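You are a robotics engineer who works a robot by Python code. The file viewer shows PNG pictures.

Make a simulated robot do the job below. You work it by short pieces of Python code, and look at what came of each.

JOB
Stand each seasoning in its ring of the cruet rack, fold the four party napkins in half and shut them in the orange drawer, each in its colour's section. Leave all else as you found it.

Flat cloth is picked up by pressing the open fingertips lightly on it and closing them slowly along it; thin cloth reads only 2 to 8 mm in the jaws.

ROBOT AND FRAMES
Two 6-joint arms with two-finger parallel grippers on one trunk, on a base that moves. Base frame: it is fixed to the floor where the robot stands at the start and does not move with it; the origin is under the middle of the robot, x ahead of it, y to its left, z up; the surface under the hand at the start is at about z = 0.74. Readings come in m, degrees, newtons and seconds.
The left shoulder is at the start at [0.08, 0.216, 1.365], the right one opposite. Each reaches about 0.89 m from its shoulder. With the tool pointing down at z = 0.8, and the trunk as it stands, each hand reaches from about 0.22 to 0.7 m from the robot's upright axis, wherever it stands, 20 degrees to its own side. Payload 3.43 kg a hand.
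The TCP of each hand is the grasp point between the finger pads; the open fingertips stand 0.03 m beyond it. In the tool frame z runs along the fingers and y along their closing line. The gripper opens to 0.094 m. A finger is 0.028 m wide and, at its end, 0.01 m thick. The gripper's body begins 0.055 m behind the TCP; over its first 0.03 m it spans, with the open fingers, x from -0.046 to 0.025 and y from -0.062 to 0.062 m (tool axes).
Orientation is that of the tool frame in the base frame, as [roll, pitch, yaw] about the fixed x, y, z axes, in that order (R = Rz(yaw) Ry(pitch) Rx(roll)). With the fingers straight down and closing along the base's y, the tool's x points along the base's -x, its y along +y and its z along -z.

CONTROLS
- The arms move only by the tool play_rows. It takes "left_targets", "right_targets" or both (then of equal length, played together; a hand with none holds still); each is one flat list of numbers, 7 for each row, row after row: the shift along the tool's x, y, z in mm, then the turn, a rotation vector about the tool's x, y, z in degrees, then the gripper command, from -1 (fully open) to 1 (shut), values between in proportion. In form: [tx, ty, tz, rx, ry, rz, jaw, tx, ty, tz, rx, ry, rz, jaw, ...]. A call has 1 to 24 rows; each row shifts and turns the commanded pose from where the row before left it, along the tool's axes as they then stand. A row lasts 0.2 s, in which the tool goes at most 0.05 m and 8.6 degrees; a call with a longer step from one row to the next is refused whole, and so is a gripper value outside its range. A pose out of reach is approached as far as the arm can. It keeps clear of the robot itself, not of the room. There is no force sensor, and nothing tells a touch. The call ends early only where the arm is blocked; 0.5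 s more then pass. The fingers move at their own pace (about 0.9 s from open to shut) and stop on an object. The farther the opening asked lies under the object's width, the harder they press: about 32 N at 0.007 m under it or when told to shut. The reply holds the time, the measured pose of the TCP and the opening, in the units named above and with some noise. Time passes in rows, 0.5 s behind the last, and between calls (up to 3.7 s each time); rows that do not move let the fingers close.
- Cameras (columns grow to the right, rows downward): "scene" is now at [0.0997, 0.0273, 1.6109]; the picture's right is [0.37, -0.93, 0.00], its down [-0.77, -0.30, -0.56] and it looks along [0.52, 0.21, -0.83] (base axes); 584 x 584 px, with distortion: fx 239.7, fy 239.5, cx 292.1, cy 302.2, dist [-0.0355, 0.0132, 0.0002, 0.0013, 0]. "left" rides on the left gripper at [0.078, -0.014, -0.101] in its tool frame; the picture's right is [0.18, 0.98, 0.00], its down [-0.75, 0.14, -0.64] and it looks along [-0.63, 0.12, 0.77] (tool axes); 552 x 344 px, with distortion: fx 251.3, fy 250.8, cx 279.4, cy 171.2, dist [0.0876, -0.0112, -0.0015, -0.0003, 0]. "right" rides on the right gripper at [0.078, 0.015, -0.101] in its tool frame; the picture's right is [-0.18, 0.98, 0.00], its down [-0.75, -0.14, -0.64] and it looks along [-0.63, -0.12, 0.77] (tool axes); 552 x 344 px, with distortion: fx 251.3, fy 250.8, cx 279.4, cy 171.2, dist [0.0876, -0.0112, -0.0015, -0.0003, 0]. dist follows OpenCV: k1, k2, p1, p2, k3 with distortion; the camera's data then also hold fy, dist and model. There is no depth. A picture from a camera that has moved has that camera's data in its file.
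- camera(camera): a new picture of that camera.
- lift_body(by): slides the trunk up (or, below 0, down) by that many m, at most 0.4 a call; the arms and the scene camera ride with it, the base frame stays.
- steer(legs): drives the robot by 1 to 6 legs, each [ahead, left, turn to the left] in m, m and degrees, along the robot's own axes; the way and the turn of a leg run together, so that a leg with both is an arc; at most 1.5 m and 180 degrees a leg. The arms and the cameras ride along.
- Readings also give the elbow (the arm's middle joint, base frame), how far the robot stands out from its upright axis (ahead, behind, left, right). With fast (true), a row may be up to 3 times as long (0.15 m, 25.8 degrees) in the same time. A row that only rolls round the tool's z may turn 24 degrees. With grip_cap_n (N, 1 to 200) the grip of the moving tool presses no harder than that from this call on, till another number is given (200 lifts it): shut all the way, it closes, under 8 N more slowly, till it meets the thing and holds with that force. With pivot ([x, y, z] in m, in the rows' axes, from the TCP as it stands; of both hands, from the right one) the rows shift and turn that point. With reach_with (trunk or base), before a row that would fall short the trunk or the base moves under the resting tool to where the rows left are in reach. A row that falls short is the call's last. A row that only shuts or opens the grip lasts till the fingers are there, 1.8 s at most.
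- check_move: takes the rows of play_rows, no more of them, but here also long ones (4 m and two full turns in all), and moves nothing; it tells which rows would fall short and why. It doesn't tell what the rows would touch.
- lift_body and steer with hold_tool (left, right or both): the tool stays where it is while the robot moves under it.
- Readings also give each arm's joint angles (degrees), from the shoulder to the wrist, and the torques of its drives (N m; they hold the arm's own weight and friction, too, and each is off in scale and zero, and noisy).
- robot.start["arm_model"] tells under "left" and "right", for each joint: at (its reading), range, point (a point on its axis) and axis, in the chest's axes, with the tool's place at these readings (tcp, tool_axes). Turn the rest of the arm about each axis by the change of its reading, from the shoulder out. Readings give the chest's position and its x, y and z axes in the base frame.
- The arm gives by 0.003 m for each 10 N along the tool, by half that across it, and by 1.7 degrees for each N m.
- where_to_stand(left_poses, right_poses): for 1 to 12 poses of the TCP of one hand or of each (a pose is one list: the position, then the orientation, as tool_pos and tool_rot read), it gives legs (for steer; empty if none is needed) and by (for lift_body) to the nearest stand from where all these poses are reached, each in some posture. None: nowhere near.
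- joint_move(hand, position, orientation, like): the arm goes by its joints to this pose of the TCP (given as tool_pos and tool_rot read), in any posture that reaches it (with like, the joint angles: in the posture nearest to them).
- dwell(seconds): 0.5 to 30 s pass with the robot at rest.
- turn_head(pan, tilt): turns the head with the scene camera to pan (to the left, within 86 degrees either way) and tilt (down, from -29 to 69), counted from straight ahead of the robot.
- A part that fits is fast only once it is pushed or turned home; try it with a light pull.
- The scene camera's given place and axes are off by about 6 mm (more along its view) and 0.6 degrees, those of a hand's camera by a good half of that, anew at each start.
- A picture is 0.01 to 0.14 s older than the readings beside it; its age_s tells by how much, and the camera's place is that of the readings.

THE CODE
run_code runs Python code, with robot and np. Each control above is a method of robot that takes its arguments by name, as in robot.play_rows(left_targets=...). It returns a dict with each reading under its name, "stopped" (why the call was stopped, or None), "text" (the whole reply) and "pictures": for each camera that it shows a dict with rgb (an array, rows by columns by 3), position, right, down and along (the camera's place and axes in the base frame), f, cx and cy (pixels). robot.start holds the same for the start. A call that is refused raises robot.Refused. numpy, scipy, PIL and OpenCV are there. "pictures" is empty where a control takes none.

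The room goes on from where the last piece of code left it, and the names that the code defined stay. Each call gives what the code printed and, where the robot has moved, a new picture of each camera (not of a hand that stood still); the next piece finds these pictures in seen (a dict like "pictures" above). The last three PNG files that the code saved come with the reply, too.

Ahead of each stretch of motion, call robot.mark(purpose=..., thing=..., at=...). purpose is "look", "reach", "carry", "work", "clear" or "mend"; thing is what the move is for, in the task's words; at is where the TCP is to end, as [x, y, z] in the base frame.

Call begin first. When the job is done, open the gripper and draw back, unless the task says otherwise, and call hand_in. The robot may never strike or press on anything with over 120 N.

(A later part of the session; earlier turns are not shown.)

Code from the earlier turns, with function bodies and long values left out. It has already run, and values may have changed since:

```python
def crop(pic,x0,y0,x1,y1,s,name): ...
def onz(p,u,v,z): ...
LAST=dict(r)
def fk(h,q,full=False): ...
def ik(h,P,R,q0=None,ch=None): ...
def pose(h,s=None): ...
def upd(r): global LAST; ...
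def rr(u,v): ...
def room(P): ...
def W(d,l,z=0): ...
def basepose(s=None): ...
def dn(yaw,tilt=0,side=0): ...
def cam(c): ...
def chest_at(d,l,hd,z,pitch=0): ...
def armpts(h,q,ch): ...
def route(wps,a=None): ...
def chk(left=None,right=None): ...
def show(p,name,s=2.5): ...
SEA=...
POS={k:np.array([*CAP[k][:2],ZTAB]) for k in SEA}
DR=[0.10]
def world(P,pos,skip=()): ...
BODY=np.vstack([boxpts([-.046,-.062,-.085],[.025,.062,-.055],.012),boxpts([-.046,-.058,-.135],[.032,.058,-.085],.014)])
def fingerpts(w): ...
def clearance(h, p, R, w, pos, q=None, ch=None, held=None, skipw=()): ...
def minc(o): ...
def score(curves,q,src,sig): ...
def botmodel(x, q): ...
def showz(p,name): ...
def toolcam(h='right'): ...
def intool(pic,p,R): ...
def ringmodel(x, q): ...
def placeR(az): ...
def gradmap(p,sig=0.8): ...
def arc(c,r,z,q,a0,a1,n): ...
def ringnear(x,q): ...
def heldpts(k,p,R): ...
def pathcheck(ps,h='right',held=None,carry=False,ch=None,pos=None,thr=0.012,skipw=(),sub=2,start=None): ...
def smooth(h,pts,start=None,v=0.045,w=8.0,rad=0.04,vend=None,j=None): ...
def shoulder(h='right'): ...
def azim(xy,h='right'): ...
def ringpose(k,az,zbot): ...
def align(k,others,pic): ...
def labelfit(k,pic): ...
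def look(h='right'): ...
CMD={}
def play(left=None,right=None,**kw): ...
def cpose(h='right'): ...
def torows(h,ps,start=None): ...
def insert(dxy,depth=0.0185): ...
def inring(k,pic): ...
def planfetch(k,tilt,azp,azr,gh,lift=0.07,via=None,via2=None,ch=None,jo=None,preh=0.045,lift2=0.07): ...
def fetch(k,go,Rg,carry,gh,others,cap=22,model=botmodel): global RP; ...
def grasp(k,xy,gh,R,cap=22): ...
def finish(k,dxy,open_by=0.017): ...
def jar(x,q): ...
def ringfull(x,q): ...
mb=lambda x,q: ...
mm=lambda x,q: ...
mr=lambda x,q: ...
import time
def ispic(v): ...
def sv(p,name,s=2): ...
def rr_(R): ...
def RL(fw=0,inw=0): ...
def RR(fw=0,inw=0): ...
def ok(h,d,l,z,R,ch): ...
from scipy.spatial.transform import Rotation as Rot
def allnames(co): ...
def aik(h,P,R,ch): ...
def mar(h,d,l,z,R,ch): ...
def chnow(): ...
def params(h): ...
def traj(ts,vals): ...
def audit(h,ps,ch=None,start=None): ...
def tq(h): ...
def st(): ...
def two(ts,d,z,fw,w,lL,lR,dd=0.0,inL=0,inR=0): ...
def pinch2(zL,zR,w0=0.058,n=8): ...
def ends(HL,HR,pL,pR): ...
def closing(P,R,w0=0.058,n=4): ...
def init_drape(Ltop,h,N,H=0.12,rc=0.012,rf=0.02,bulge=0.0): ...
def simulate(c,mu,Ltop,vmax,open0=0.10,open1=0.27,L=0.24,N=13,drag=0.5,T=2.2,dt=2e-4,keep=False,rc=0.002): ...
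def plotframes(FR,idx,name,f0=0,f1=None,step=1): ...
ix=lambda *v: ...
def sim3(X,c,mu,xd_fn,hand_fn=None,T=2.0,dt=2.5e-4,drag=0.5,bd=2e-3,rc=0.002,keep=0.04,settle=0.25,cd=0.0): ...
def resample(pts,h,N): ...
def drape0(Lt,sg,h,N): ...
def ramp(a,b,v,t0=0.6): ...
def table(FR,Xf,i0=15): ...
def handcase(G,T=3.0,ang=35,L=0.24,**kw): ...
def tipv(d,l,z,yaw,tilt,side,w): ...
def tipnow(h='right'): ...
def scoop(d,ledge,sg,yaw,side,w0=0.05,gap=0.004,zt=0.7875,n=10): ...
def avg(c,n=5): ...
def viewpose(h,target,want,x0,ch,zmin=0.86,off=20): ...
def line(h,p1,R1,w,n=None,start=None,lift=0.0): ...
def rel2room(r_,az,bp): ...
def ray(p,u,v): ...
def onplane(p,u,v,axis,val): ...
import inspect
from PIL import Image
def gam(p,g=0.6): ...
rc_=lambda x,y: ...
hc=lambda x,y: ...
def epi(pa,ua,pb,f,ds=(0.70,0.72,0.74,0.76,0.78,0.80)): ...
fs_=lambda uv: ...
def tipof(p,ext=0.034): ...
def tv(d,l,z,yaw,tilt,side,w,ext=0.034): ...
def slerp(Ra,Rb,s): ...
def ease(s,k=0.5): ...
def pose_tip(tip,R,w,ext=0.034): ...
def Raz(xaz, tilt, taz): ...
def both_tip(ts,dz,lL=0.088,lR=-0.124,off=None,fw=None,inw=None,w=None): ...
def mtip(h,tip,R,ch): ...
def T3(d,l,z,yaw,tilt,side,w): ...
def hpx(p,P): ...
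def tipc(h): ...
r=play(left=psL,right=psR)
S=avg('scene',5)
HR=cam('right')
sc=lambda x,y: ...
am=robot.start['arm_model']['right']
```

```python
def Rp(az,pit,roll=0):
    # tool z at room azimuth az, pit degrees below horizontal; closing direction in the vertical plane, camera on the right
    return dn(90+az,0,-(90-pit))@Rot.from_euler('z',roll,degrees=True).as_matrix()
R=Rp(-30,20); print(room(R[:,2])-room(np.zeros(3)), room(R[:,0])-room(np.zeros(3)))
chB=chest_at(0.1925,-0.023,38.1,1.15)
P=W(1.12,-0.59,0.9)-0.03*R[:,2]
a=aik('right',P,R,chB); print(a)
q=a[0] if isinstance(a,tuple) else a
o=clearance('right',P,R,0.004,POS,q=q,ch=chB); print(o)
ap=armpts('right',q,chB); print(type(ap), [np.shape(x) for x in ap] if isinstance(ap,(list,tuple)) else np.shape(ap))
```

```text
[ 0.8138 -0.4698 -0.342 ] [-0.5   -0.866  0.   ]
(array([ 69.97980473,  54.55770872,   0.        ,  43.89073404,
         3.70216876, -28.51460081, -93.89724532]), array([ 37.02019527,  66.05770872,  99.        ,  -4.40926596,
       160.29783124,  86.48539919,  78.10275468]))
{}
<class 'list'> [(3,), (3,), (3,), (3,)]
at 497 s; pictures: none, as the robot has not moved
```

```python
print([np.round(room(x),3) for x in ap])
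def segpts(a,b,n): return a+(b-a)*np.linspace(0,1,n)[:,None]
Rm=np.array([room(np.eye(3)[i])-room(np.zeros(3)) for i in range(3)]).T   # base->room rotation
O0=room(np.zeros(3))
def toroom(P): return P@Rm.T+O0
CAMB=np.array([[0.078+a,0.015+b,-0.101+c] for a in (-0.022,0.022) for b in (-0.022,0.022) for c in (-0.03,0.015)]+[[0.03+0.05*t,0.015,-0.15+0.04*t] for t in np.linspace(0,1,5)])
BOX=np.array([[x,y,z] for x in (-0.075,-0.046) for y in (-0.02,0.02) for z in (-0.06,-0.10)])
def obst(Pr,rad):
    out={}
    for k,p in POS.items():
        s=SEA[k]; dr=np.hypot(Pr[:,0]-p[0],Pr[:,1]-p[1])
        d1=np.hypot(np.maximum(dr-s['r'],0),np.maximum(Pr[:,2]-p[2]-s['hb'],0))
        d2=np.hypot(np.maximum(dr-s['rc'],0),np.maximum(Pr[:,2]-p[2]-s['h'],0))
        out[k]=(np.minimum(d1,d2)-rad).min()
    def bx(lo,hi): 
        e=np.maximum(np.maximum(np.array(lo)-Pr,Pr-np.array(hi)),0); return (np.linalg.norm(e,axis=1)-rad).min()
    out['table']=bx((0.47,-0.787,0.76),(1.09,0.132,0.79)); out['rack']=bx((0.765,-0.762,0.79),(0.967,-0.457,0.835))
    out['panel']=bx((1.069+DR[0],-0.72,0.64),(1.087+DR[0],0.06,0.755))
    return out
def myclear(P,R,ch,w=0.004,h='right'):
    q,m=aik(h,P,R,ch); ap=[room(x) for x in armpts(h,q,ch)]
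    arm=np.vstack([segpts(ap[0],ap[1],6),segpts(ap[1],ap[2],4),segpts(ap[2],ap[3],10),segpts(ap[3],room(P-R[:,2]*0.135),3)])
    rad=np.array([0.055]*6+[0.052]*4+[0.045]*9+[0.05]+[0.047,0.045,0.04])
    hand=toroom(P+np.vstack([BODY[::3],fingerpts(w),CAMB,BOX])@R.T)
    a=obst(arm,rad); b=obst(hand,0.0)
    k1=min(a,key=a.get); k2=min(b,key=b.get)
    return np.delete(m,2).min(),a[k1],k1,b[k2],k2,q
for nm,l in (('purple',-0.238),('yellow',-0.418),('pink',-0.585)):
  for zs in (1.10,1.17,1.24):
    ch=chest_at(0.1925,-0.023,38.1,zs); line_=''
    for z in (0.805,0.85,0.92,1.0,1.08):
        best=None
        az0=np.degrees(np.arctan2(l+0.146,1.15-0.3875))
        for az in (az0-8,az0,az0+10):
            for pit in (0,10,20,28,36,45):
                R=Rp(az,pit); lo,hi=1.0,1.3
                for _ in range(9):
                    d=(lo+hi)/2; q,m=aik('right',W(d,l,z)-0.03*R[:,2],R,ch)
                    if m[3]>1.5: lo=d
                    else: hi=d
                c=myclear(W(lo,l,z)-0.03*R[:,2],R,ch)
                if c[0]>1 and c[1]>0.012 and c[3]>0.006 and (best is None or lo>best[0]): best=(lo,az,pit)
        line_+=' z%.2f:'%z+('%.3f(%d,%d)'%best if best else ' none')
    print(nm,zs,line_)
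```

```text
[array([ 0.258, -0.324,  1.15 ]), array([ 0.402, -0.606,  0.97 ]), array([ 0.547, -0.89 ,  0.98 ]), array([ 0.64 , -1.059,  0.91 ])]
purple 1.1  z0.81: none z0.85:1.208(3,36) z0.92:1.247(-6,10) z1.00:1.260(-6,10) z1.08:1.266(-6,0)
purple 1.17  z0.81: none z0.85: none z0.92:1.229(-6,20) z1.00:1.250(-6,10) z1.08:1.261(-6,10)
purple 1.24  z0.81: none z0.85: none z0.92:1.206(-6,20) z1.00:1.232(-6,20) z1.08:1.251(-6,10)
yellow 1.1  z0.81: none z0.85: none z0.92:1.204(-19,20) z1.00:1.221(-19,10) z1.08:1.227(-19,0)
yellow 1.17  z0.81: none z0.85: none z0.92:1.189(-19,20) z1.00:1.210(-19,10) z1.08:1.221(-19,10)
yellow 1.24  z0.81: none z0.85: none z0.92:1.164(-19,20) z1.00:1.192(-19,20) z1.08:1.212(-19,10)
pink 1.1  z0.81: none z0.85:1.096(-19,28) z0.92:1.131(-29,10) z1.00:1.146(-29,10) z1.08:1.153(-29,0)
pink 1.17  z0.81: none z0.85:1.050(-37,45) z0.92:1.110(-29,20) z1.00:1.134(-29,10) z1.08:1.147(-29,10)
pink 1.24  z0.81: none z0.85:1.039(-37,36) z0.92:1.083(-29,20) z1.00:1.113(-29,20) z1.08:1.136(-29,10)
at 497 s; pictures: none, as the robot has not moved
```

```python
print([np.round(x,3) for x in armpts('right',q,chB)])
def myclear(P,R,ch,w=0.004,h='right'):
    q,m=aik(h,P,R,ch); ap=[np.array(x) for x in armpts(h,q,ch)]
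    arm=np.vstack([segpts(ap[0],ap[1],6),segpts(ap[1],ap[2],10),segpts(ap[2],ap[3],3)])
    rad=np.array([0.055]*6+[0.052]*2+[0.045]*7+[0.05]+[0.05,0.045,0.04])
    hand=toroom(P+np.vstack([BODY[::3],fingerpts(w),CAMB,BOX])@R.T)
    a=obst(arm,rad); b=obst(hand,0.0)
    k1=min(a,key=a.get); k2=min(b,key=b.get)
    return np.delete(m,2).min(),a[k1],k1,b[k2],k2,q
R=Rp(-30,20); P=W(1.12,-0.59,0.9)-0.03*R[:,2]; q,_=aik('right',P,R,chB); print([np.round(x,3) for x in armpts('right',q,chB)],room(P))
for nm,l in (('purple',-0.238),('yellow',-0.418),('pink',-0.575)):
  for zs in (1.05,1.10,1.17):
    ch=chest_at(0.1925,-0.023,38.1,zs); line_=''
    for z in (0.805,0.85,0.92,1.0,1.08):
        best=None
        az0=np.degrees(np.arctan2(l+0.146,1.15-0.3875))
        for az in (az0-15,az0-8,az0,az0+10):
            for pit in (0,10,20,28,33,38,45):
                R=Rp(az,pit); lo,hi=1.0,1.3
                for _ in range(9):
                    d=(lo+hi)/2; q,m=aik('right',W(d,l,z)-0.03*R[:,2],R,ch)
                    if m[3]>1.5: lo=d
                    else: hi=d
                c=myclear(W(lo,l,z)-0.03*R[:,2],R,ch)
                if c[0]>1 and c[1]>0.012 and c[3]>0.006 and (best is None or lo>best[0]): best=(lo,az,pit)
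        line_+=' z%.2f:'%z+('%.3f(%d,%d)'%best if best else ' none')
    print(nm,zs,line_)
```

```text
[array([ 0.388, -0.144,  1.15 ]), array([ 0.669, -0.351,  1.044]), array([ 0.91 , -0.528,  1.156]), array([ 1.046, -0.578,  1.011])]
[array([ 0.388, -0.144,  1.15 ]), array([ 0.657, -0.311,  0.97 ]), array([ 0.929, -0.48 ,  0.98 ]), array([ 1.096, -0.576,  0.91 ])] [ 1.0956 -0.5759  0.9103]
purple 1.05  z0.81:1.224(-6,28) z0.85:1.243(-6,10) z0.92:1.257(-6,10) z1.00:1.264(-6,0) z1.08:1.265(-6,0)
purple 1.1  z0.81:1.212(-6,28) z0.85:1.229(-6,20) z0.92:1.247(-6,10) z1.00:1.260(-6,10) z1.08:1.266(-6,0)
purple 1.17  z0.81:1.183(-6,33) z0.85:1.206(-6,20) z0.92:1.229(-6,20) z1.00:1.250(-6,10) z1.08:1.261(-6,10)
yellow 1.05  z0.81:1.176(-19,33) z0.85:1.203(-19,10) z0.92:1.217(-19,10) z1.00:1.226(-19,0) z1.08:1.227(-19,0)
yellow 1.1  z0.81:1.165(-19,33) z0.85:1.189(-19,20) z0.92:1.208(-19,10) z1.00:1.221(-19,10) z1.08:1.227(-19,0)
yellow 1.17  z0.81: none z0.85:1.164(-19,20) z0.92:1.189(-19,20) z1.00:1.210(-19,10) z1.08:1.221(-19,10)
pink 1.05  z0.81: none z0.85:1.127(-37,20) z0.92:1.148(-29,10) z1.00:1.156(-29,0) z1.08:1.158(-29,0)
pink 1.1  z0.81: none z0.85:1.109(-29,28) z0.92:1.137(-29,10) z1.00:1.152(-29,10) z1.08:1.158(-29,0)
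pink 1.17  z0.81: none z0.85:1.081(-29,33) z0.92:1.116(-29,20) z1.00:1.139(-29,10) z1.08:1.152(-29,10)
at 497 s; pictures: none, as the robot has not moved
```

```python
def simcast(rows,l_az=0.0,om=14.,c=0.03,k1=0.6,k2=0.8,mu=0.8,Lf=0.222,Tend=0.6,dt=0.002,n=11,rec=None,release=None,xp=1.332):
    # rows: (P,K+1,3) tip d, z, pitch(deg); parameters may be arrays (P,)
    rows=np.asarray(rows,float); Pn,K1,_=rows.shape; A=lambda v:np.broadcast_to(np.asarray(v,float),(Pn,)).copy()
    om,c,k1,k2,mu=map(A,(om,c,k1,k2,mu)); h=Lf/n; Bm=(c**3*9.81)[:,None,None]
    y=rows[:,0].copy(); yd=np.zeros_like(y)
    N=n+2; X=np.zeros((Pn,N,2)); th0=np.radians(y[:,2])
    X[:,1]=y[:,:2]; X[:,0]=y[:,:2]-h*np.stack([np.cos(th0),-np.sin(th0)],1)
    for i in range(2,N):
        th=np.pi/2-(np.pi/2-th0)*np.exp(-(i-1.5)*h/c); X[:,i]=X[:,i-1]+h*np.stack([np.cos(th),-np.sin(th)],1)
    V=np.zeros_like(X); w=np.ones(N); w[:2]=0; w[-1]=2
    T=(K1-1)*0.2+Tend; pre=0.25; hit=np.zeros(Pn); out=[]; land=np.full(Pn,np.nan); tl=np.full(Pn,np.nan)
    for it in range(int((T+pre)/dt)):
        t=it*dt-pre; s=min(max(t,0)/0.2,K1-1-1e-9); k=int(s); ref=rows[:,k]+(rows[:,k+1]-rows[:,k])*(s-k)
        yd+=dt*(om[:,None]**2*(ref-y)-2*om[:,None]*yd); y+=dt*yd
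        if release is not None and t>release and w[0]==0: w[0]=2; w[1]=1
        D2=X[:,:-2]-2*X[:,1:-1]+X[:,2:]; F=np.zeros_like(X); F[:,:-2]-=D2; F[:,1:-1]+=2*D2; F[:,2:]-=D2
        D2v=V[:,:-2]-2*V[:,1:-1]+V[:,2:]; Fv=np.zeros_like(X); Fv[:,:-2]-=D2v; Fv[:,1:-1]+=2*D2v; Fv[:,2:]-=D2v
        tg=np.gradient(X,axis=1); tg/=np.linalg.norm(tg,axis=2,keepdims=True)+1e-9; nr=np.stack([-tg[...,1],tg[...,0]],2); vn=(V*nr).sum(2,keepdims=True)
        a=(F*Bm/h**4+Fv*3.0)*w[None,:,None]-(k1[:,None,None]+(15 if t<0 else 0))*V-k2[:,None,None]*np.abs(vn)*vn*nr; a[...,1]-=9.81
        Xn=X+dt*(V+dt*a)
        if w[0]==0:
            th=np.radians(y[:,2]); Xn[:,1]=y[:,:2]; Xn[:,0]=y[:,:2]-h*np.stack([np.cos(th),-np.sin(th)],1)
        i0=1 if w[0]==0 else 0
        for rep in range(2):
            E=Xn[:,i0+1:]-Xn[:,i0:-1]; Ln=np.linalg.norm(E,axis=2); U=E/Ln[...,None]; C=Ln-h; m=U.shape[1]
            dg=np.tile((w[i0:-1]+w[i0+1:]),(Pn,1))+1e-6; of=-(U[:,:-1]*U[:,1:]).sum(2)*w[i0+1:-1]
            b=C.copy()
            for j in range(1,m):
                f=of[:,j-1]/dg[:,j-1]; dg[:,j]-=f*of[:,j-1]; b[:,j]-=f*b[:,j-1]
            lam=np.zeros_like(b); lam[:,-1]=b[:,-1]/dg[:,-1]
            for j in range(m-2,-1,-1): lam[:,j]=(b[:,j]-of[:,j]*lam[:,j+1])/dg[:,j]
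            G_=U*lam[...,None]; Xn[:,i0:-1]+=G_*w[i0:-1][None,:,None]; Xn[:,i0+1:]-=G_*w[i0+1:][None,:,None]
            fr=(w>0)[None,:]
            for zt,cond in ((0.673,Xn[...,0]<xp+0.01),(0.793,(Xn[...,0]<1.09)&(X[...,1]>0.788)),(0.757,(Xn[...,0]>xp)&(Xn[...,0]<xp+0.02)&(X[...,1]>0.753))):
                pen=np.where(cond&fr,np.maximum(zt-Xn[...,1],0),0); Xn[...,1]+=pen
                dx=Xn[...,0]-X[...,0]; Xn[...,0]-=np.clip(dx,-mu[:,None]*pen,mu[:,None]*pen)
                if zt==0.793: hit+=(pen>0).any(1)*dt/2
                if zt==0.673:
                    nw=np.isnan(land)&(pen[:,-1]>0); land[nw]=Xn[nw,-1,0]; tl[nw]=t
            m_=(Xn[...,0]>xp-0.002)&(X[...,0]<xp+0.002)&(Xn[...,1]<0.753)&fr; Xn[...,0]=np.where(m_,xp-0.002,Xn[...,0])
            m_=(Xn[...,0]<1.092)&(X[...,0]>1.088)&(Xn[...,1]<0.79)&(Xn[...,1]>0.758)&fr; Xn[...,0]=np.where(m_,1.092,Xn[...,0])
        V=(Xn-X)/dt; X=Xn
        if rec is not None and t>=0 and it%int(rec/dt)==0: out.append((t,X.copy()))
    return dict(X=X,land=land,tl=tl,hit=hit,frames=out)
from PIL import ImageDraw
def drawc(res,idx,name,xp=1.332):
    ims=[]
    for i in idx:
        im=Image.new('RGB',(460,440),'white'); dr=ImageDraw.Draw(im); f=lambda d,z:((d-0.85)*800,(1.2-z)*800)
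        dr.rectangle([f(0.85,0.79),f(1.09,0.76)],fill='gray'); dr.line([f(1.0,0.671),f(xp,0.671),f(xp,0.755)],fill='orange',width=3)
        fr=res['frames']
        for j,(t,X) in enumerate(fr):
            u=j/max(1,len(fr)-1); dr.line([f(*p) for p in X[i]],fill=(int(255*u),0,int(255*(1-u))),width=1)
        dr.line([f(*p) for p in res['X'][i]],fill='green',width=3); ims.append(im)
    Wd_=Image.new('RGB',(460*min(3,len(ims)),440*((len(ims)+2)//3)),'white')
    for j,im in enumerate(ims): Wd_.paste(im,(460*(j%3),440*(j//3)))
    Wd_.save(name)
t0=time.time()
rows=np.array([[[1.05,1.05,20],[1.17,1.02,15],[1.245,0.93,12],[1.21,0.81,28],[1.16,0.80,30]]]*3)
res=simcast(rows,om=[10,14,25],rec=0.05); print(time.time()-t0,res['land'],res['tl'],res['hit'],res['X'][:,-1]); drawc(res,[0,1,2],'c1.png')
```

```text
1.3202884197235107 [1.3296659 1.33      1.33     ] [0.728 0.652 0.586] [0. 0. 0.] [[1.2840746  0.673     ]
 [1.29718596 0.673     ]
 [1.3002388  0.673     ]]
at 497 s; pictures: c1.png
```

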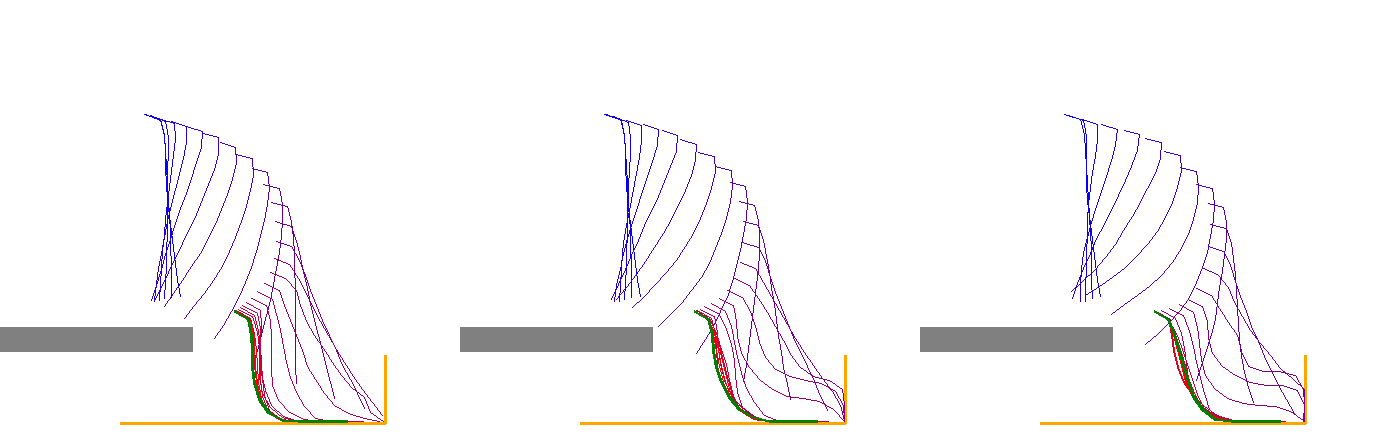

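```python
def flatness(X):
    return X[:,:,0].max(1)-X[:,:,0].min(1), X[:,:,0].min(1), X[:,:,0].max(1), X[:,:,1].max(1)-0.673
cs=[(mu,c) for mu in (0.25,0.5,0.9) for c in (0.02,0.03,0.045)]
mu_=np.array([x[0] for x in cs]); c_=np.array([x[1] for x in cs])
base=[[1.05,1.05,20],[1.17,1.02,15],[1.245,0.93,12],[1.22,0.84,25]]
for nm,tail in (('1.17,0.80',[[1.19,0.81,30],[1.17,0.80,30],[1.17,0.80,30]]),('1.13,0.80',[[1.19,0.81,30],[1.16,0.80,30],[1.13,0.80,30]]),('1.15,0.765',[[1.19,0.80,30],[1.17,0.78,36],[1.15,0.765,40]]),('1.11,0.80',[[1.18,0.81,30],[1.14,0.80,30],[1.11,0.80,30]])):
    rows=np.array([base+tail]*len(cs))
    r1=simcast(rows,mu=mu_,c=c_,Tend=0.7); r2=simcast(rows,mu=mu_,c=c_,Tend=1.6,release=1.9,rec=0.04)
    ln,a,b,hh=flatness(r2['X'])
    print(nm,'end before',np.round(r1['X'][:,-1,0],3)); print('   len',np.round(ln,3),'\n   near',np.round(a,3),'\n   far',np.round(b,3))
    if nm=='1.13,0.80': r2['frames']=[f for f in r2['frames'] if f[0]>1.85]; drawc(r2,[0,1,2,3,4,5],'c1.png')
```

```text
1.17,0.80 end before [1.264 1.267 1.314 1.289 1.284 1.299 1.301 1.296 1.3  ]
   len [0.141 0.141 0.242 0.161 0.242 0.242 0.161 0.182 0.242] 
   near [1.123 1.127 1.067 1.127 1.042 1.054 1.14  1.115 1.058] 
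   far [1.264 1.268 1.309 1.289 1.284 1.297 1.301 1.296 1.3  ]
1.13,0.80 end before [1.259 1.26  1.279 1.267 1.272 1.282 1.271 1.277 1.284]
   len [0.161 0.182 0.242 0.175 0.202 0.242 0.202 0.202 0.242] 
   near [1.098 1.077 1.034 1.092 1.07  1.039 1.07  1.075 1.044] 
   far [1.259 1.259 1.276 1.267 1.272 1.281 1.271 1.277 1.286]
1.15,0.765 end before [1.283 1.294 1.327 1.301 1.312 1.306 1.312 1.317 1.303]
   len [0.161 0.202 0.242 0.182 0.202 0.242 0.222 0.242 0.242] 
   near [1.119 1.091 1.084 1.119 1.11  1.064 1.091 1.076 1.06 ] 
   far [1.281 1.293 1.327 1.3   1.312 1.306 1.313 1.318 1.302]
1.11,0.80 end before [1.24  1.242 1.256 1.245 1.252 1.26  1.247 1.256 1.263]
   len [0.161 0.182 0.242 0.161 0.242 0.242 0.161 0.202 0.242] 
   near [1.078 1.061 1.013 1.084 1.011 1.016 1.086 1.054 1.022] 
   far [1.24  1.242 1.255 1.245 1.253 1.258 1.247 1.256 1.264]
at 497 s; pictures: c1.png
```

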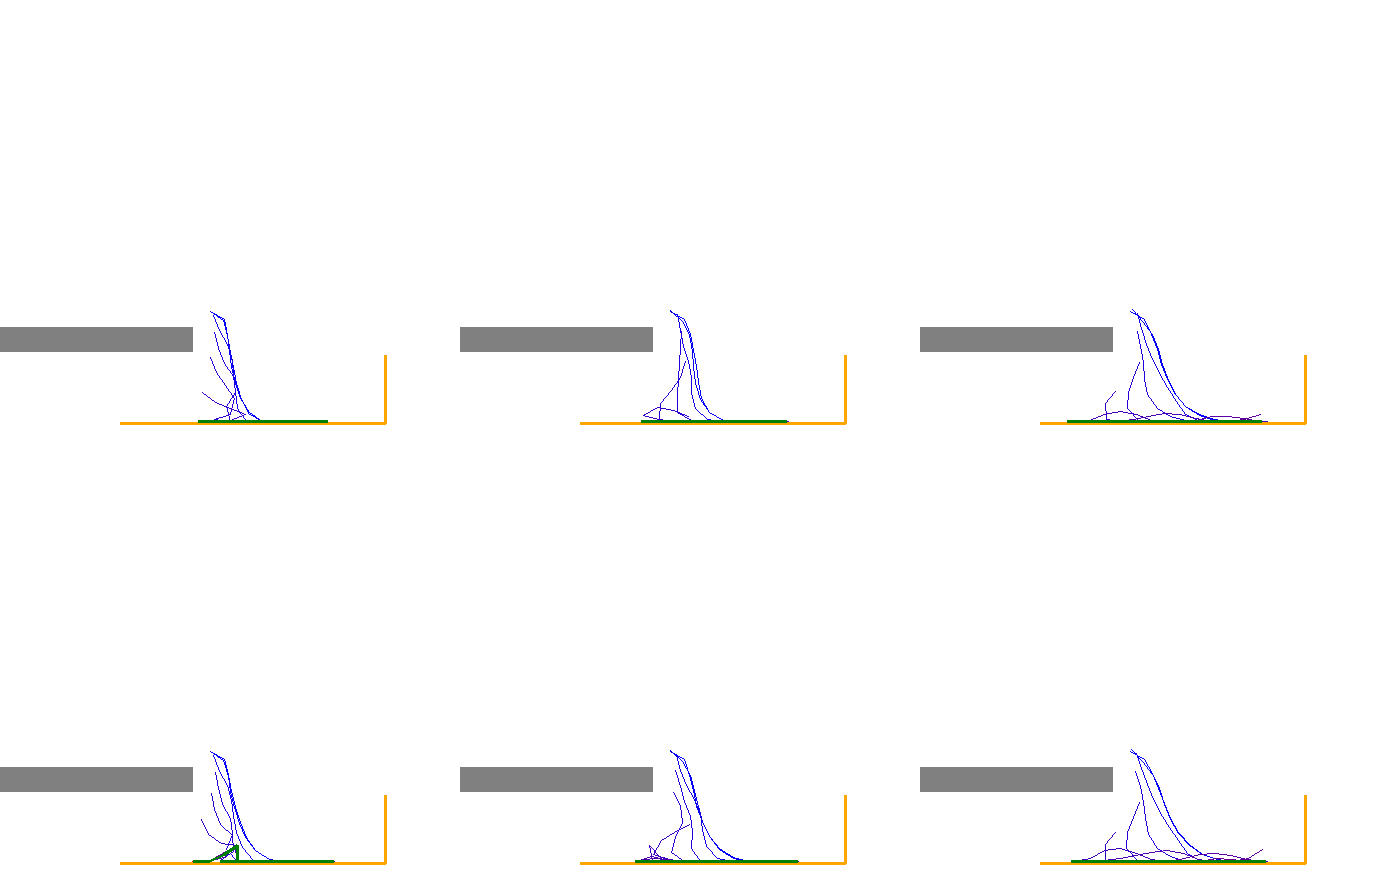

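```python
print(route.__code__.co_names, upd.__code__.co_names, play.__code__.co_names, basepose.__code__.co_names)
print(basepose())
if 'steer' not in route.__code__.co_names:
    legs=route([(0.158,-0.002,27),(0.1925,-0.023,38.1)]); print(legs)
def myclear(P,R,ch,w=0.004,h='right'):
    q,m=aik(h,P,R,ch); ap=[np.array(x) for x in armpts(h,q,ch)]
    arm=np.vstack([segpts(ap[0],ap[1],6),segpts(ap[1],ap[2],10),segpts(ap[2],room(P-R[:,2]*0.135),3)])
    rad=np.array([0.055]*6+[0.052]*2+[0.045]*7+[0.05]+[0.05,0.045,0.04])
    hand=toroom(P+np.vstack([BODY[::3],fingerpts(w),CAMB,BOX])@R.T)
    a=obst(arm,rad); b=obst(hand,0.0)
    k1=min(a,key=a.get); k2=min(b,key=b.get)
    return np.delete(m,2).min(),a[k1],k1,b[k2],k2,q
def rep(tip,R,ch,w=0.004):
    c=myclear(W(*tip)-0.03*R[:,2],R,ch,w); return 'm%5.1f arm %.3f %s hand %.3f %s q %s'%(c[0],c[1],c[2],c[3],c[4],np.round(c[5]))
for tip,pit in (((0.93,-0.235,1.10),25),((0.98,-0.235,1.09),20),((1.03,-0.235,1.07),20)):
    R=Rp(-12,pit)
    for b in ((0.148,0,-12,1.347),(0.158,0,27,1.347),(0.1925,-0.023,38.1,1.347),(0.1925,-0.023,38.1,1.10)):
        print(tip,b,rep(tip,R,chest_at(*b)))
```

```text
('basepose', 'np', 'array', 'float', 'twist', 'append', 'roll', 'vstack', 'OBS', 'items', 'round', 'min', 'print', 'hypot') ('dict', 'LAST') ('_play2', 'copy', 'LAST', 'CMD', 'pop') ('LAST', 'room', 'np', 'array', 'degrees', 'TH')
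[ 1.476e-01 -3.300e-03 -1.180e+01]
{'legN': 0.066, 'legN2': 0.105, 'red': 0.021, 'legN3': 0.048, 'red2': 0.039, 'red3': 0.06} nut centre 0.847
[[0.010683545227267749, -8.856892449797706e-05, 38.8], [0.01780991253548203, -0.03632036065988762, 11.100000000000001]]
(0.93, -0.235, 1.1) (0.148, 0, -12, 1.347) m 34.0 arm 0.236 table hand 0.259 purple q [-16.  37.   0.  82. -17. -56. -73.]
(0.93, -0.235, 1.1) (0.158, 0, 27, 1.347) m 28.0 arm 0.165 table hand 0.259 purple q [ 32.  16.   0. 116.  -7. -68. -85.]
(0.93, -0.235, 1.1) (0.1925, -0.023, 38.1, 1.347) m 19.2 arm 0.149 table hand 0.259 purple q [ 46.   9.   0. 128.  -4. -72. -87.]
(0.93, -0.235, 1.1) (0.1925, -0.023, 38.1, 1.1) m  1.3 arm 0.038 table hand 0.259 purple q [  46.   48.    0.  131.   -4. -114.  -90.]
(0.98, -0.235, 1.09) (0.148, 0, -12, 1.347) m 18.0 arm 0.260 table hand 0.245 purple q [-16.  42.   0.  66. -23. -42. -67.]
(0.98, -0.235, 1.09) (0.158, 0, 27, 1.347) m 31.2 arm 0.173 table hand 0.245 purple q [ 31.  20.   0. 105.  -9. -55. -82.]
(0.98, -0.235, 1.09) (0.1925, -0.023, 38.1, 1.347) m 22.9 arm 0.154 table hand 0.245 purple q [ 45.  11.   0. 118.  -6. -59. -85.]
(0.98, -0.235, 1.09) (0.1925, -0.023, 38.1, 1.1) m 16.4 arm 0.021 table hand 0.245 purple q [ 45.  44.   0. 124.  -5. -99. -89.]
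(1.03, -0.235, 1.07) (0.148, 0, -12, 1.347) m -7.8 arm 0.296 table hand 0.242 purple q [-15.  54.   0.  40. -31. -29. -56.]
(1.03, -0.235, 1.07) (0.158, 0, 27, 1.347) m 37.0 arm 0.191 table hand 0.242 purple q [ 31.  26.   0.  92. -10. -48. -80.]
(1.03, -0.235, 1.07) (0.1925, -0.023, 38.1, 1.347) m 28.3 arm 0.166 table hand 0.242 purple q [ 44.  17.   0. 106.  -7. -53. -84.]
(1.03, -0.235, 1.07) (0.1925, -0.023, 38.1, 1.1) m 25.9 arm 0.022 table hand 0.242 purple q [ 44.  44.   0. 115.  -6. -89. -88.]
at 497 s; pictures: none, as the robot has not moved
```

```python
import inspect
S=avg('scene',3); Image.fromarray(S['rgb']).resize((1168,1168),Image.BICUBIC).save('s.png')
Rr=avg('right',3); show(Rr,'r.png',2)
Ll=avg('left',3); show(Ll,'l.png',2)
print(st(), basepose(), tipnow('right'), tipnow('left'))
```

```text
l z 1.0226 w 0.0392 tq [7.11 6.19 0.79] | r z 1.1054 w 0.0066 tq [17.44  5.68  1.14] [ 1.476e-01 -3.300e-03 -1.180e+01] [ 0.7819 -0.1285  1.087 ] [0.6618 0.1678 0.9997]
at 497 s; pictures: s.png, r.png, l.png
```

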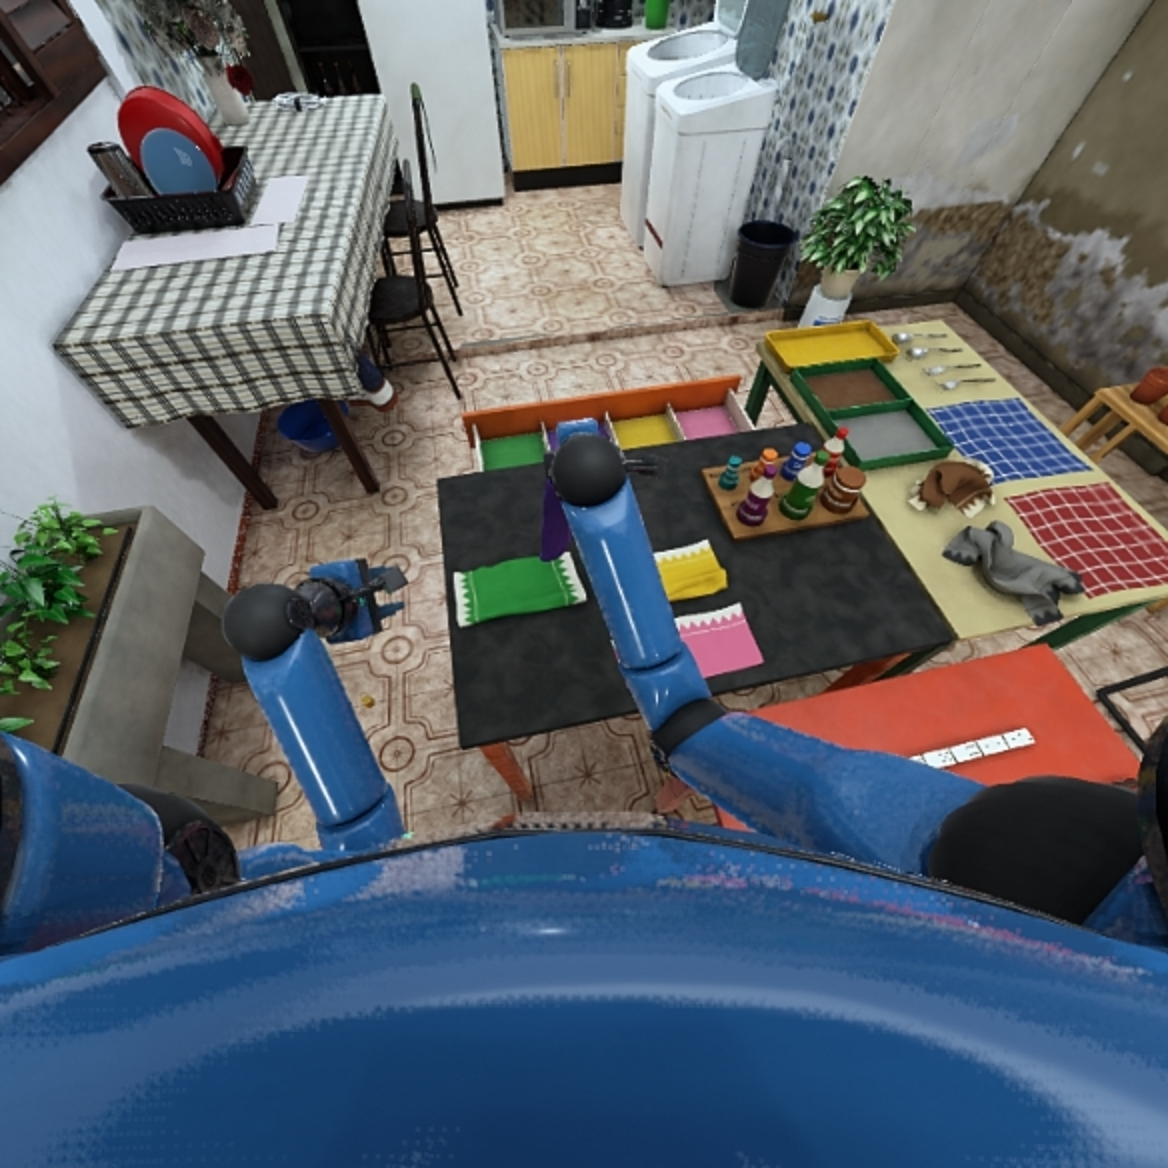

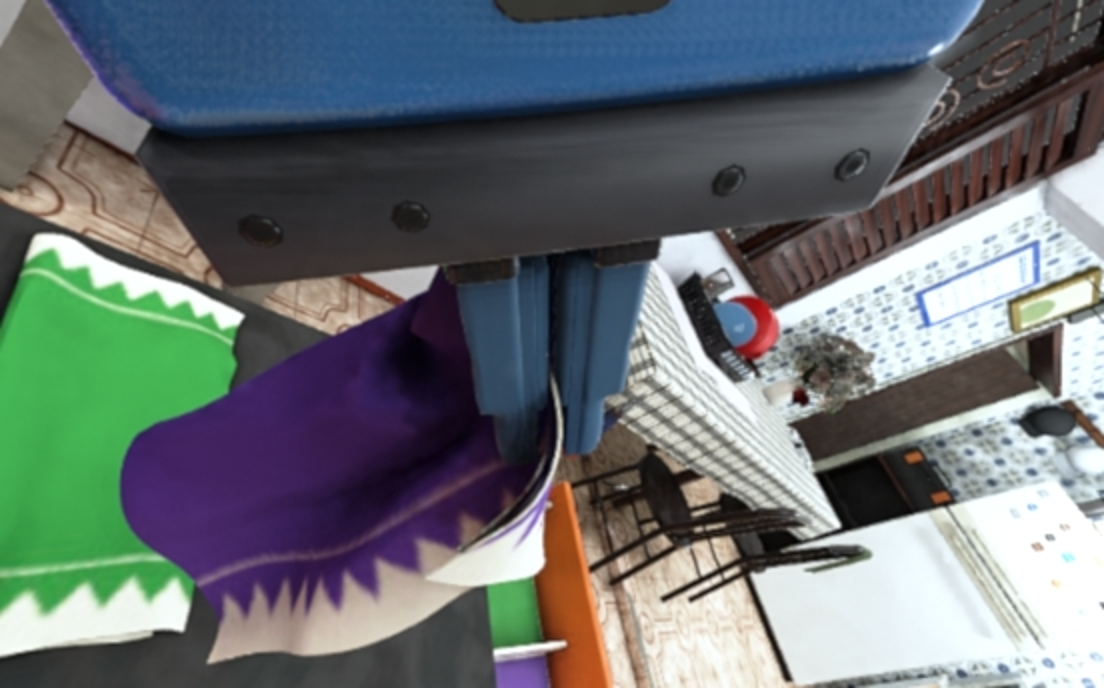

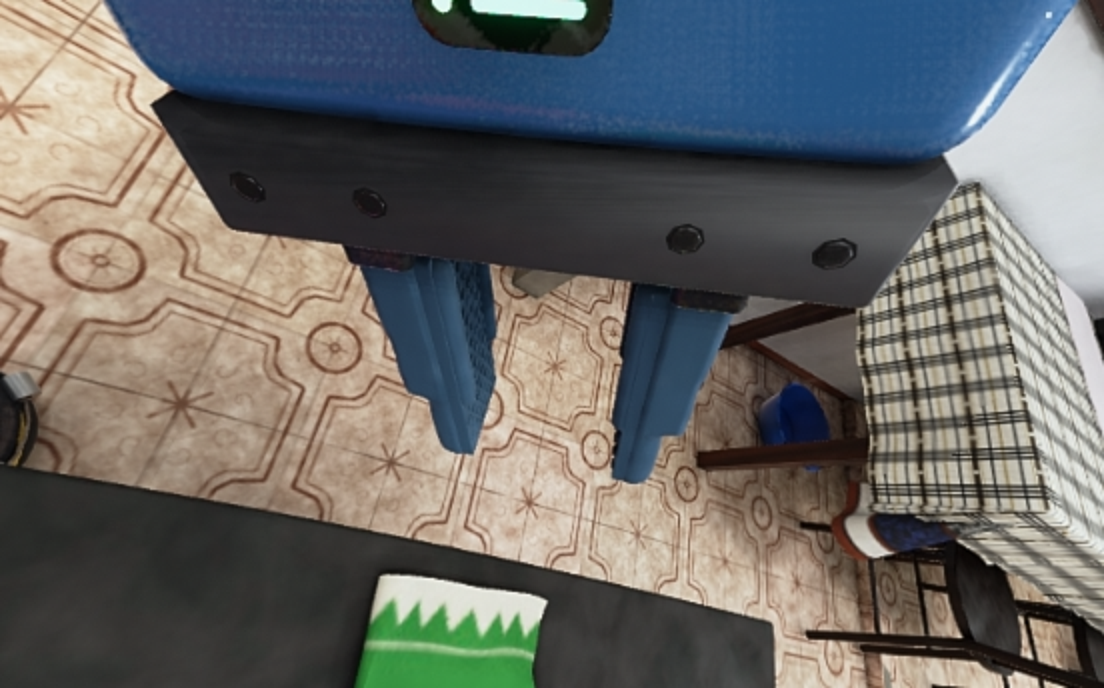

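```python
p0=params('right'); t0=tipc('right'); print(p0,t0)
ps=traj([0,9],[T3(*t0,*p0[3:6],0),T3(0.98,-0.235,1.09,78,0,-70,0)])
ps=[(p,R,1.0) for p,R,j in ps]
audit('right',ps); print(chk(right=ps))
print(route([(0.158,-0.002,27),(0.1925,-0.023,38.1)]))
for z in (1.347,1.2,1.15,1.10):
    ch=chest_at(0.1925,-0.023,38.1,z)
    print(z, rep((0.98,-0.235,1.09),Rp(-12,20),ch))
    for t in [(1.05,1.05,20),(1.17,1.02,15),(1.245,0.93,12),(1.22,0.84,25),(1.19,0.80,30),(1.17,0.78,36),(1.15,0.765,40)]:
        if z<1.2: print('   ',t,rep((t[0],-0.245,t[1]),Rp(-12,t[2]),ch))
print(LAST['text'])
```

```text
[  0.7565      -0.1269       1.1034      90.00000001  -6.00000001
 -52.00000001] [ 0.78  -0.13   1.085]
right 9 rows; step 0.025 m 2.2 deg; margin (18.6, 'q4', 8) end q [-16.  42.   0.  67. -23. -42. -67.]
every row is in reach
{'legN': 0.066, 'legN2': 0.105, 'red': 0.021, 'legN3': 0.048, 'red2': 0.039, 'red3': 0.06} nut centre 0.847
[[0.010683545227267749, -8.856892449797706e-05, 38.8], [0.01780991253548203, -0.03632036065988762, 11.100000000000001]]
1.347 m 22.9 arm 0.154 table hand 0.245 purple q [ 45.  11.   0. 118.  -6. -59. -85.]
1.2 m 21.6 arm 0.055 table hand 0.245 purple q [ 45.  29.   0. 125.  -5. -84. -88.]
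1.15 m 21.4 arm 0.035 table hand 0.245 purple q [ 45.  36.   0. 126.  -5. -92. -88.]
    (1.05, 1.05, 20) m 36.4 arm 0.037 table hand 0.230 purple q [ 45.  37.   0. 111.  -5. -78. -87.]
    (1.17, 1.02, 15) m 32.5 arm 0.077 table hand 0.192 table q [ 44.  45.   0.  81.  -8. -52. -83.]
    (1.245, 0.93, 12) m -3.3 arm 0.121 table hand 0.108 table q [ 43.  54.   0.  45. -19. -22. -71.]
    (1.22, 0.84, 25) m -5.6 arm 0.080 table hand 0.037 table q [ 43.  51.   0.  43. -12. -30. -76.]
    (1.19, 0.8, 30) m  1.3 arm 0.052 table hand 0.000 table q [ 44.  46.   0.  50.  -9. -36. -79.]
    (1.17, 0.78, 36) m  4.5 arm 0.047 table hand 0.000 table q [ 44.  44.   0.  53.  -7. -43. -81.]
    (1.15, 0.765, 40) m  8.5 arm 0.041 table hand 0.000 table q [ 44.  42.   0.  57.  -6. -49. -82.]
1.1 m 16.4 arm 0.021 table hand 0.245 purple q [ 45.  44.   0. 124.  -5. -99. -89.]
    (1.05, 1.05, 20) m 31.1 arm 0.017 table hand 0.230 purple q [ 45.  43.   0. 110.  -5. -84. -88.]
    (1.17, 1.02, 15) m 33.7 arm 0.051 table hand 0.192 table q [ 44.  50.   0.  82.  -7. -57. -84.]
    (1.245, 0.93, 12) m  2.9 arm 0.079 table hand 0.108 table q [ 43.  55.   0.  51. -14. -29. -76.]
    (1.22, 0.84, 25) m  2.5 arm 0.060 table hand 0.037 table q [ 43.  52.   0.  51. -10. -38. -79.]
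    (1.19, 0.8, 30) m  9.1 arm 0.032 table hand 0.000 table q [ 44.  46.   0.  57.  -8. -44. -81.]
    (1.17, 0.78, 36) m 11.9 arm 0.025 table hand 0.000 table q [ 44.  45.   0.  60.  -6. -52. -83.]
    (1.15, 0.765, 40) m 15.4 arm 0.015 table hand 0.000 table q [ 44.  43.   0.  64.  -5. -57. -83.]
t: 495.1
left_tool_pos: [0.4608, 0.4829, 1.0226]
left_tool_rot: [-141.1, -11.8, -68.0]
left_gripper_width: 0.0392
left_joint angles: [20.2, -5.9, 0.0, 140.6, 20.0, -98.1, 86.3]
left_joint torques: [-0.36, 7.11, -0.38, 6.19, 0.34, 0.79, -0.03]
left_elbow: [0.135, 0.3067, 0.9811]
right_tool_pos: [0.7142, 0.2843, 1.1054]
right_tool_rot: [-127.9, -3.4, -63.7]
right_gripper_width: 0.0066
right_joint angles: [-28.6, 24.2, 0.0, 111.0, -18.9, -85.6, -77.6]
right_joint torques: [-0.63, 17.44, -0.46, 5.68, -0.32, 1.14, 0.02]
right_elbow: [0.3972, 0.0339, 1.0311]
left joints allow a turn about the tool's z of: [250.0, -80.0]
right joints allow a turn about the tool's z of: [250.0, -90.0]
trunk travel left (down, up): [-0.678, 0.162]
robot x, y, heading: [0.1281, 0.0734, 19.3]
stands out: [0.655, 0.401, 0.353, 0.377]
chest position: [0.1289, 0.0761, 1.3467]
chest axes: [[0.9451, 0.3269, -0.0004], [-0.3269, 0.9451, 0.0], [0.0004, 0.0002, 1.0]]
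head pan, tilt: [-0.1, 60.0]
at 497 s; pictures: scene
```

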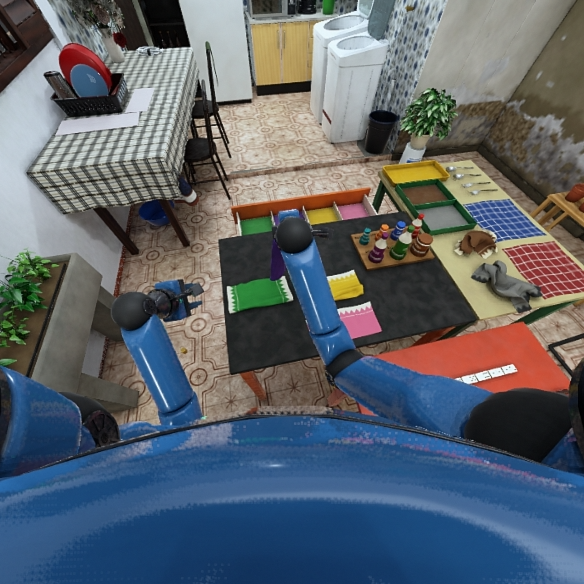

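```python
robot.mark(purpose='carry',thing='purple napkin',at=[float(x) for x in ps[-1][0]])
r=play(right=ps); print(r['bad'],st())
legs=route([(0.158,-0.002,27),(0.1925,-0.023,38.1)])
r=upd(robot.steer(legs=legs,hold_tool='right')); CMD.clear()
print(r['stopped'],basepose(),tipnow('right'),tipnow('left'),st(),LAST['chest position'],LAST['right_joint angles'])
```

```text
False l z 1.0226 w 0.0392 tq [7.18 5.99 0.73] | r z 1.1015 w 0.0066 tq [22.99  7.51  1.17]
{'legN': 0.066, 'legN2': 0.105, 'red': 0.021, 'legN3': 0.048, 'red2': 0.039, 'red3': 0.06} nut centre 0.847
None [ 1.896e-01 -2.120e-02  3.850e+01] [ 0.9804 -0.2363  1.0913] [0.3922 0.4799 1.0011] l z 1.0239 w 0.0392 tq [6.87 6.35 0.81] | r z 1.1015 w 0.0066 tq [13.37  6.5   1.29] [0.1788, 0.0816, 1.346] [45.4, 11.4, 0.0, 118.0, -5.3, -59.5, -85.7]
at 507 s; pictures: scene, right, left
```

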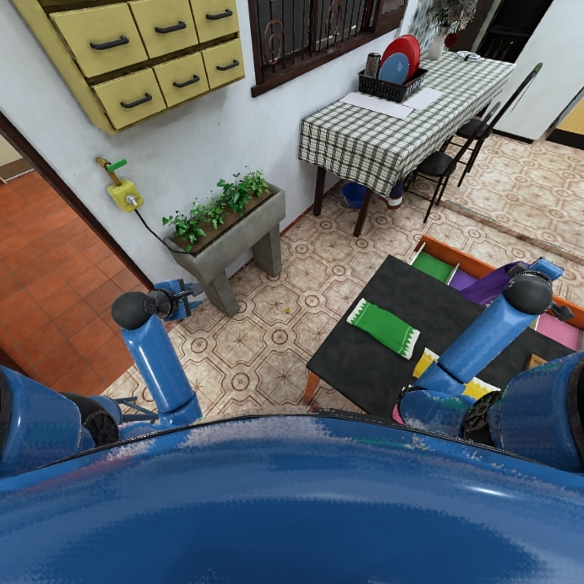

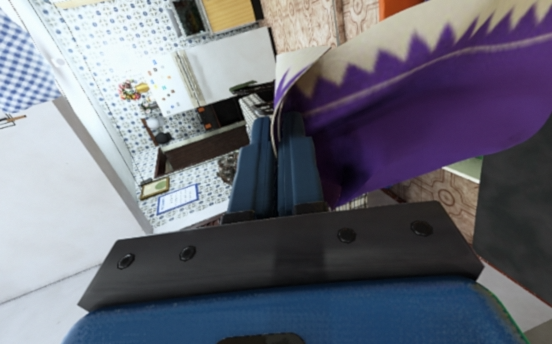

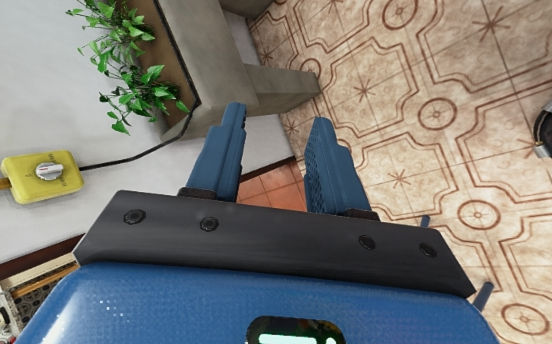

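```python
robot.mark(purpose='look',thing='orange drawer',at=[float(x) for x in pose('right')[0]])
r=upd(robot.turn_head(pan=-48,tilt=40))
S=avg('scene',4); Rr=avg('right',4); show(Rr,'r.png',2.5); crop(S,142,150,442,450,4,'s.png')
print(room(S['position']), room(Rr['position']))
```

```text
[ 0.3062 -0.0197  1.6082] [ 0.8366 -0.2857  1.1234]
at 509 s; pictures: scene, r.png, s.png
```

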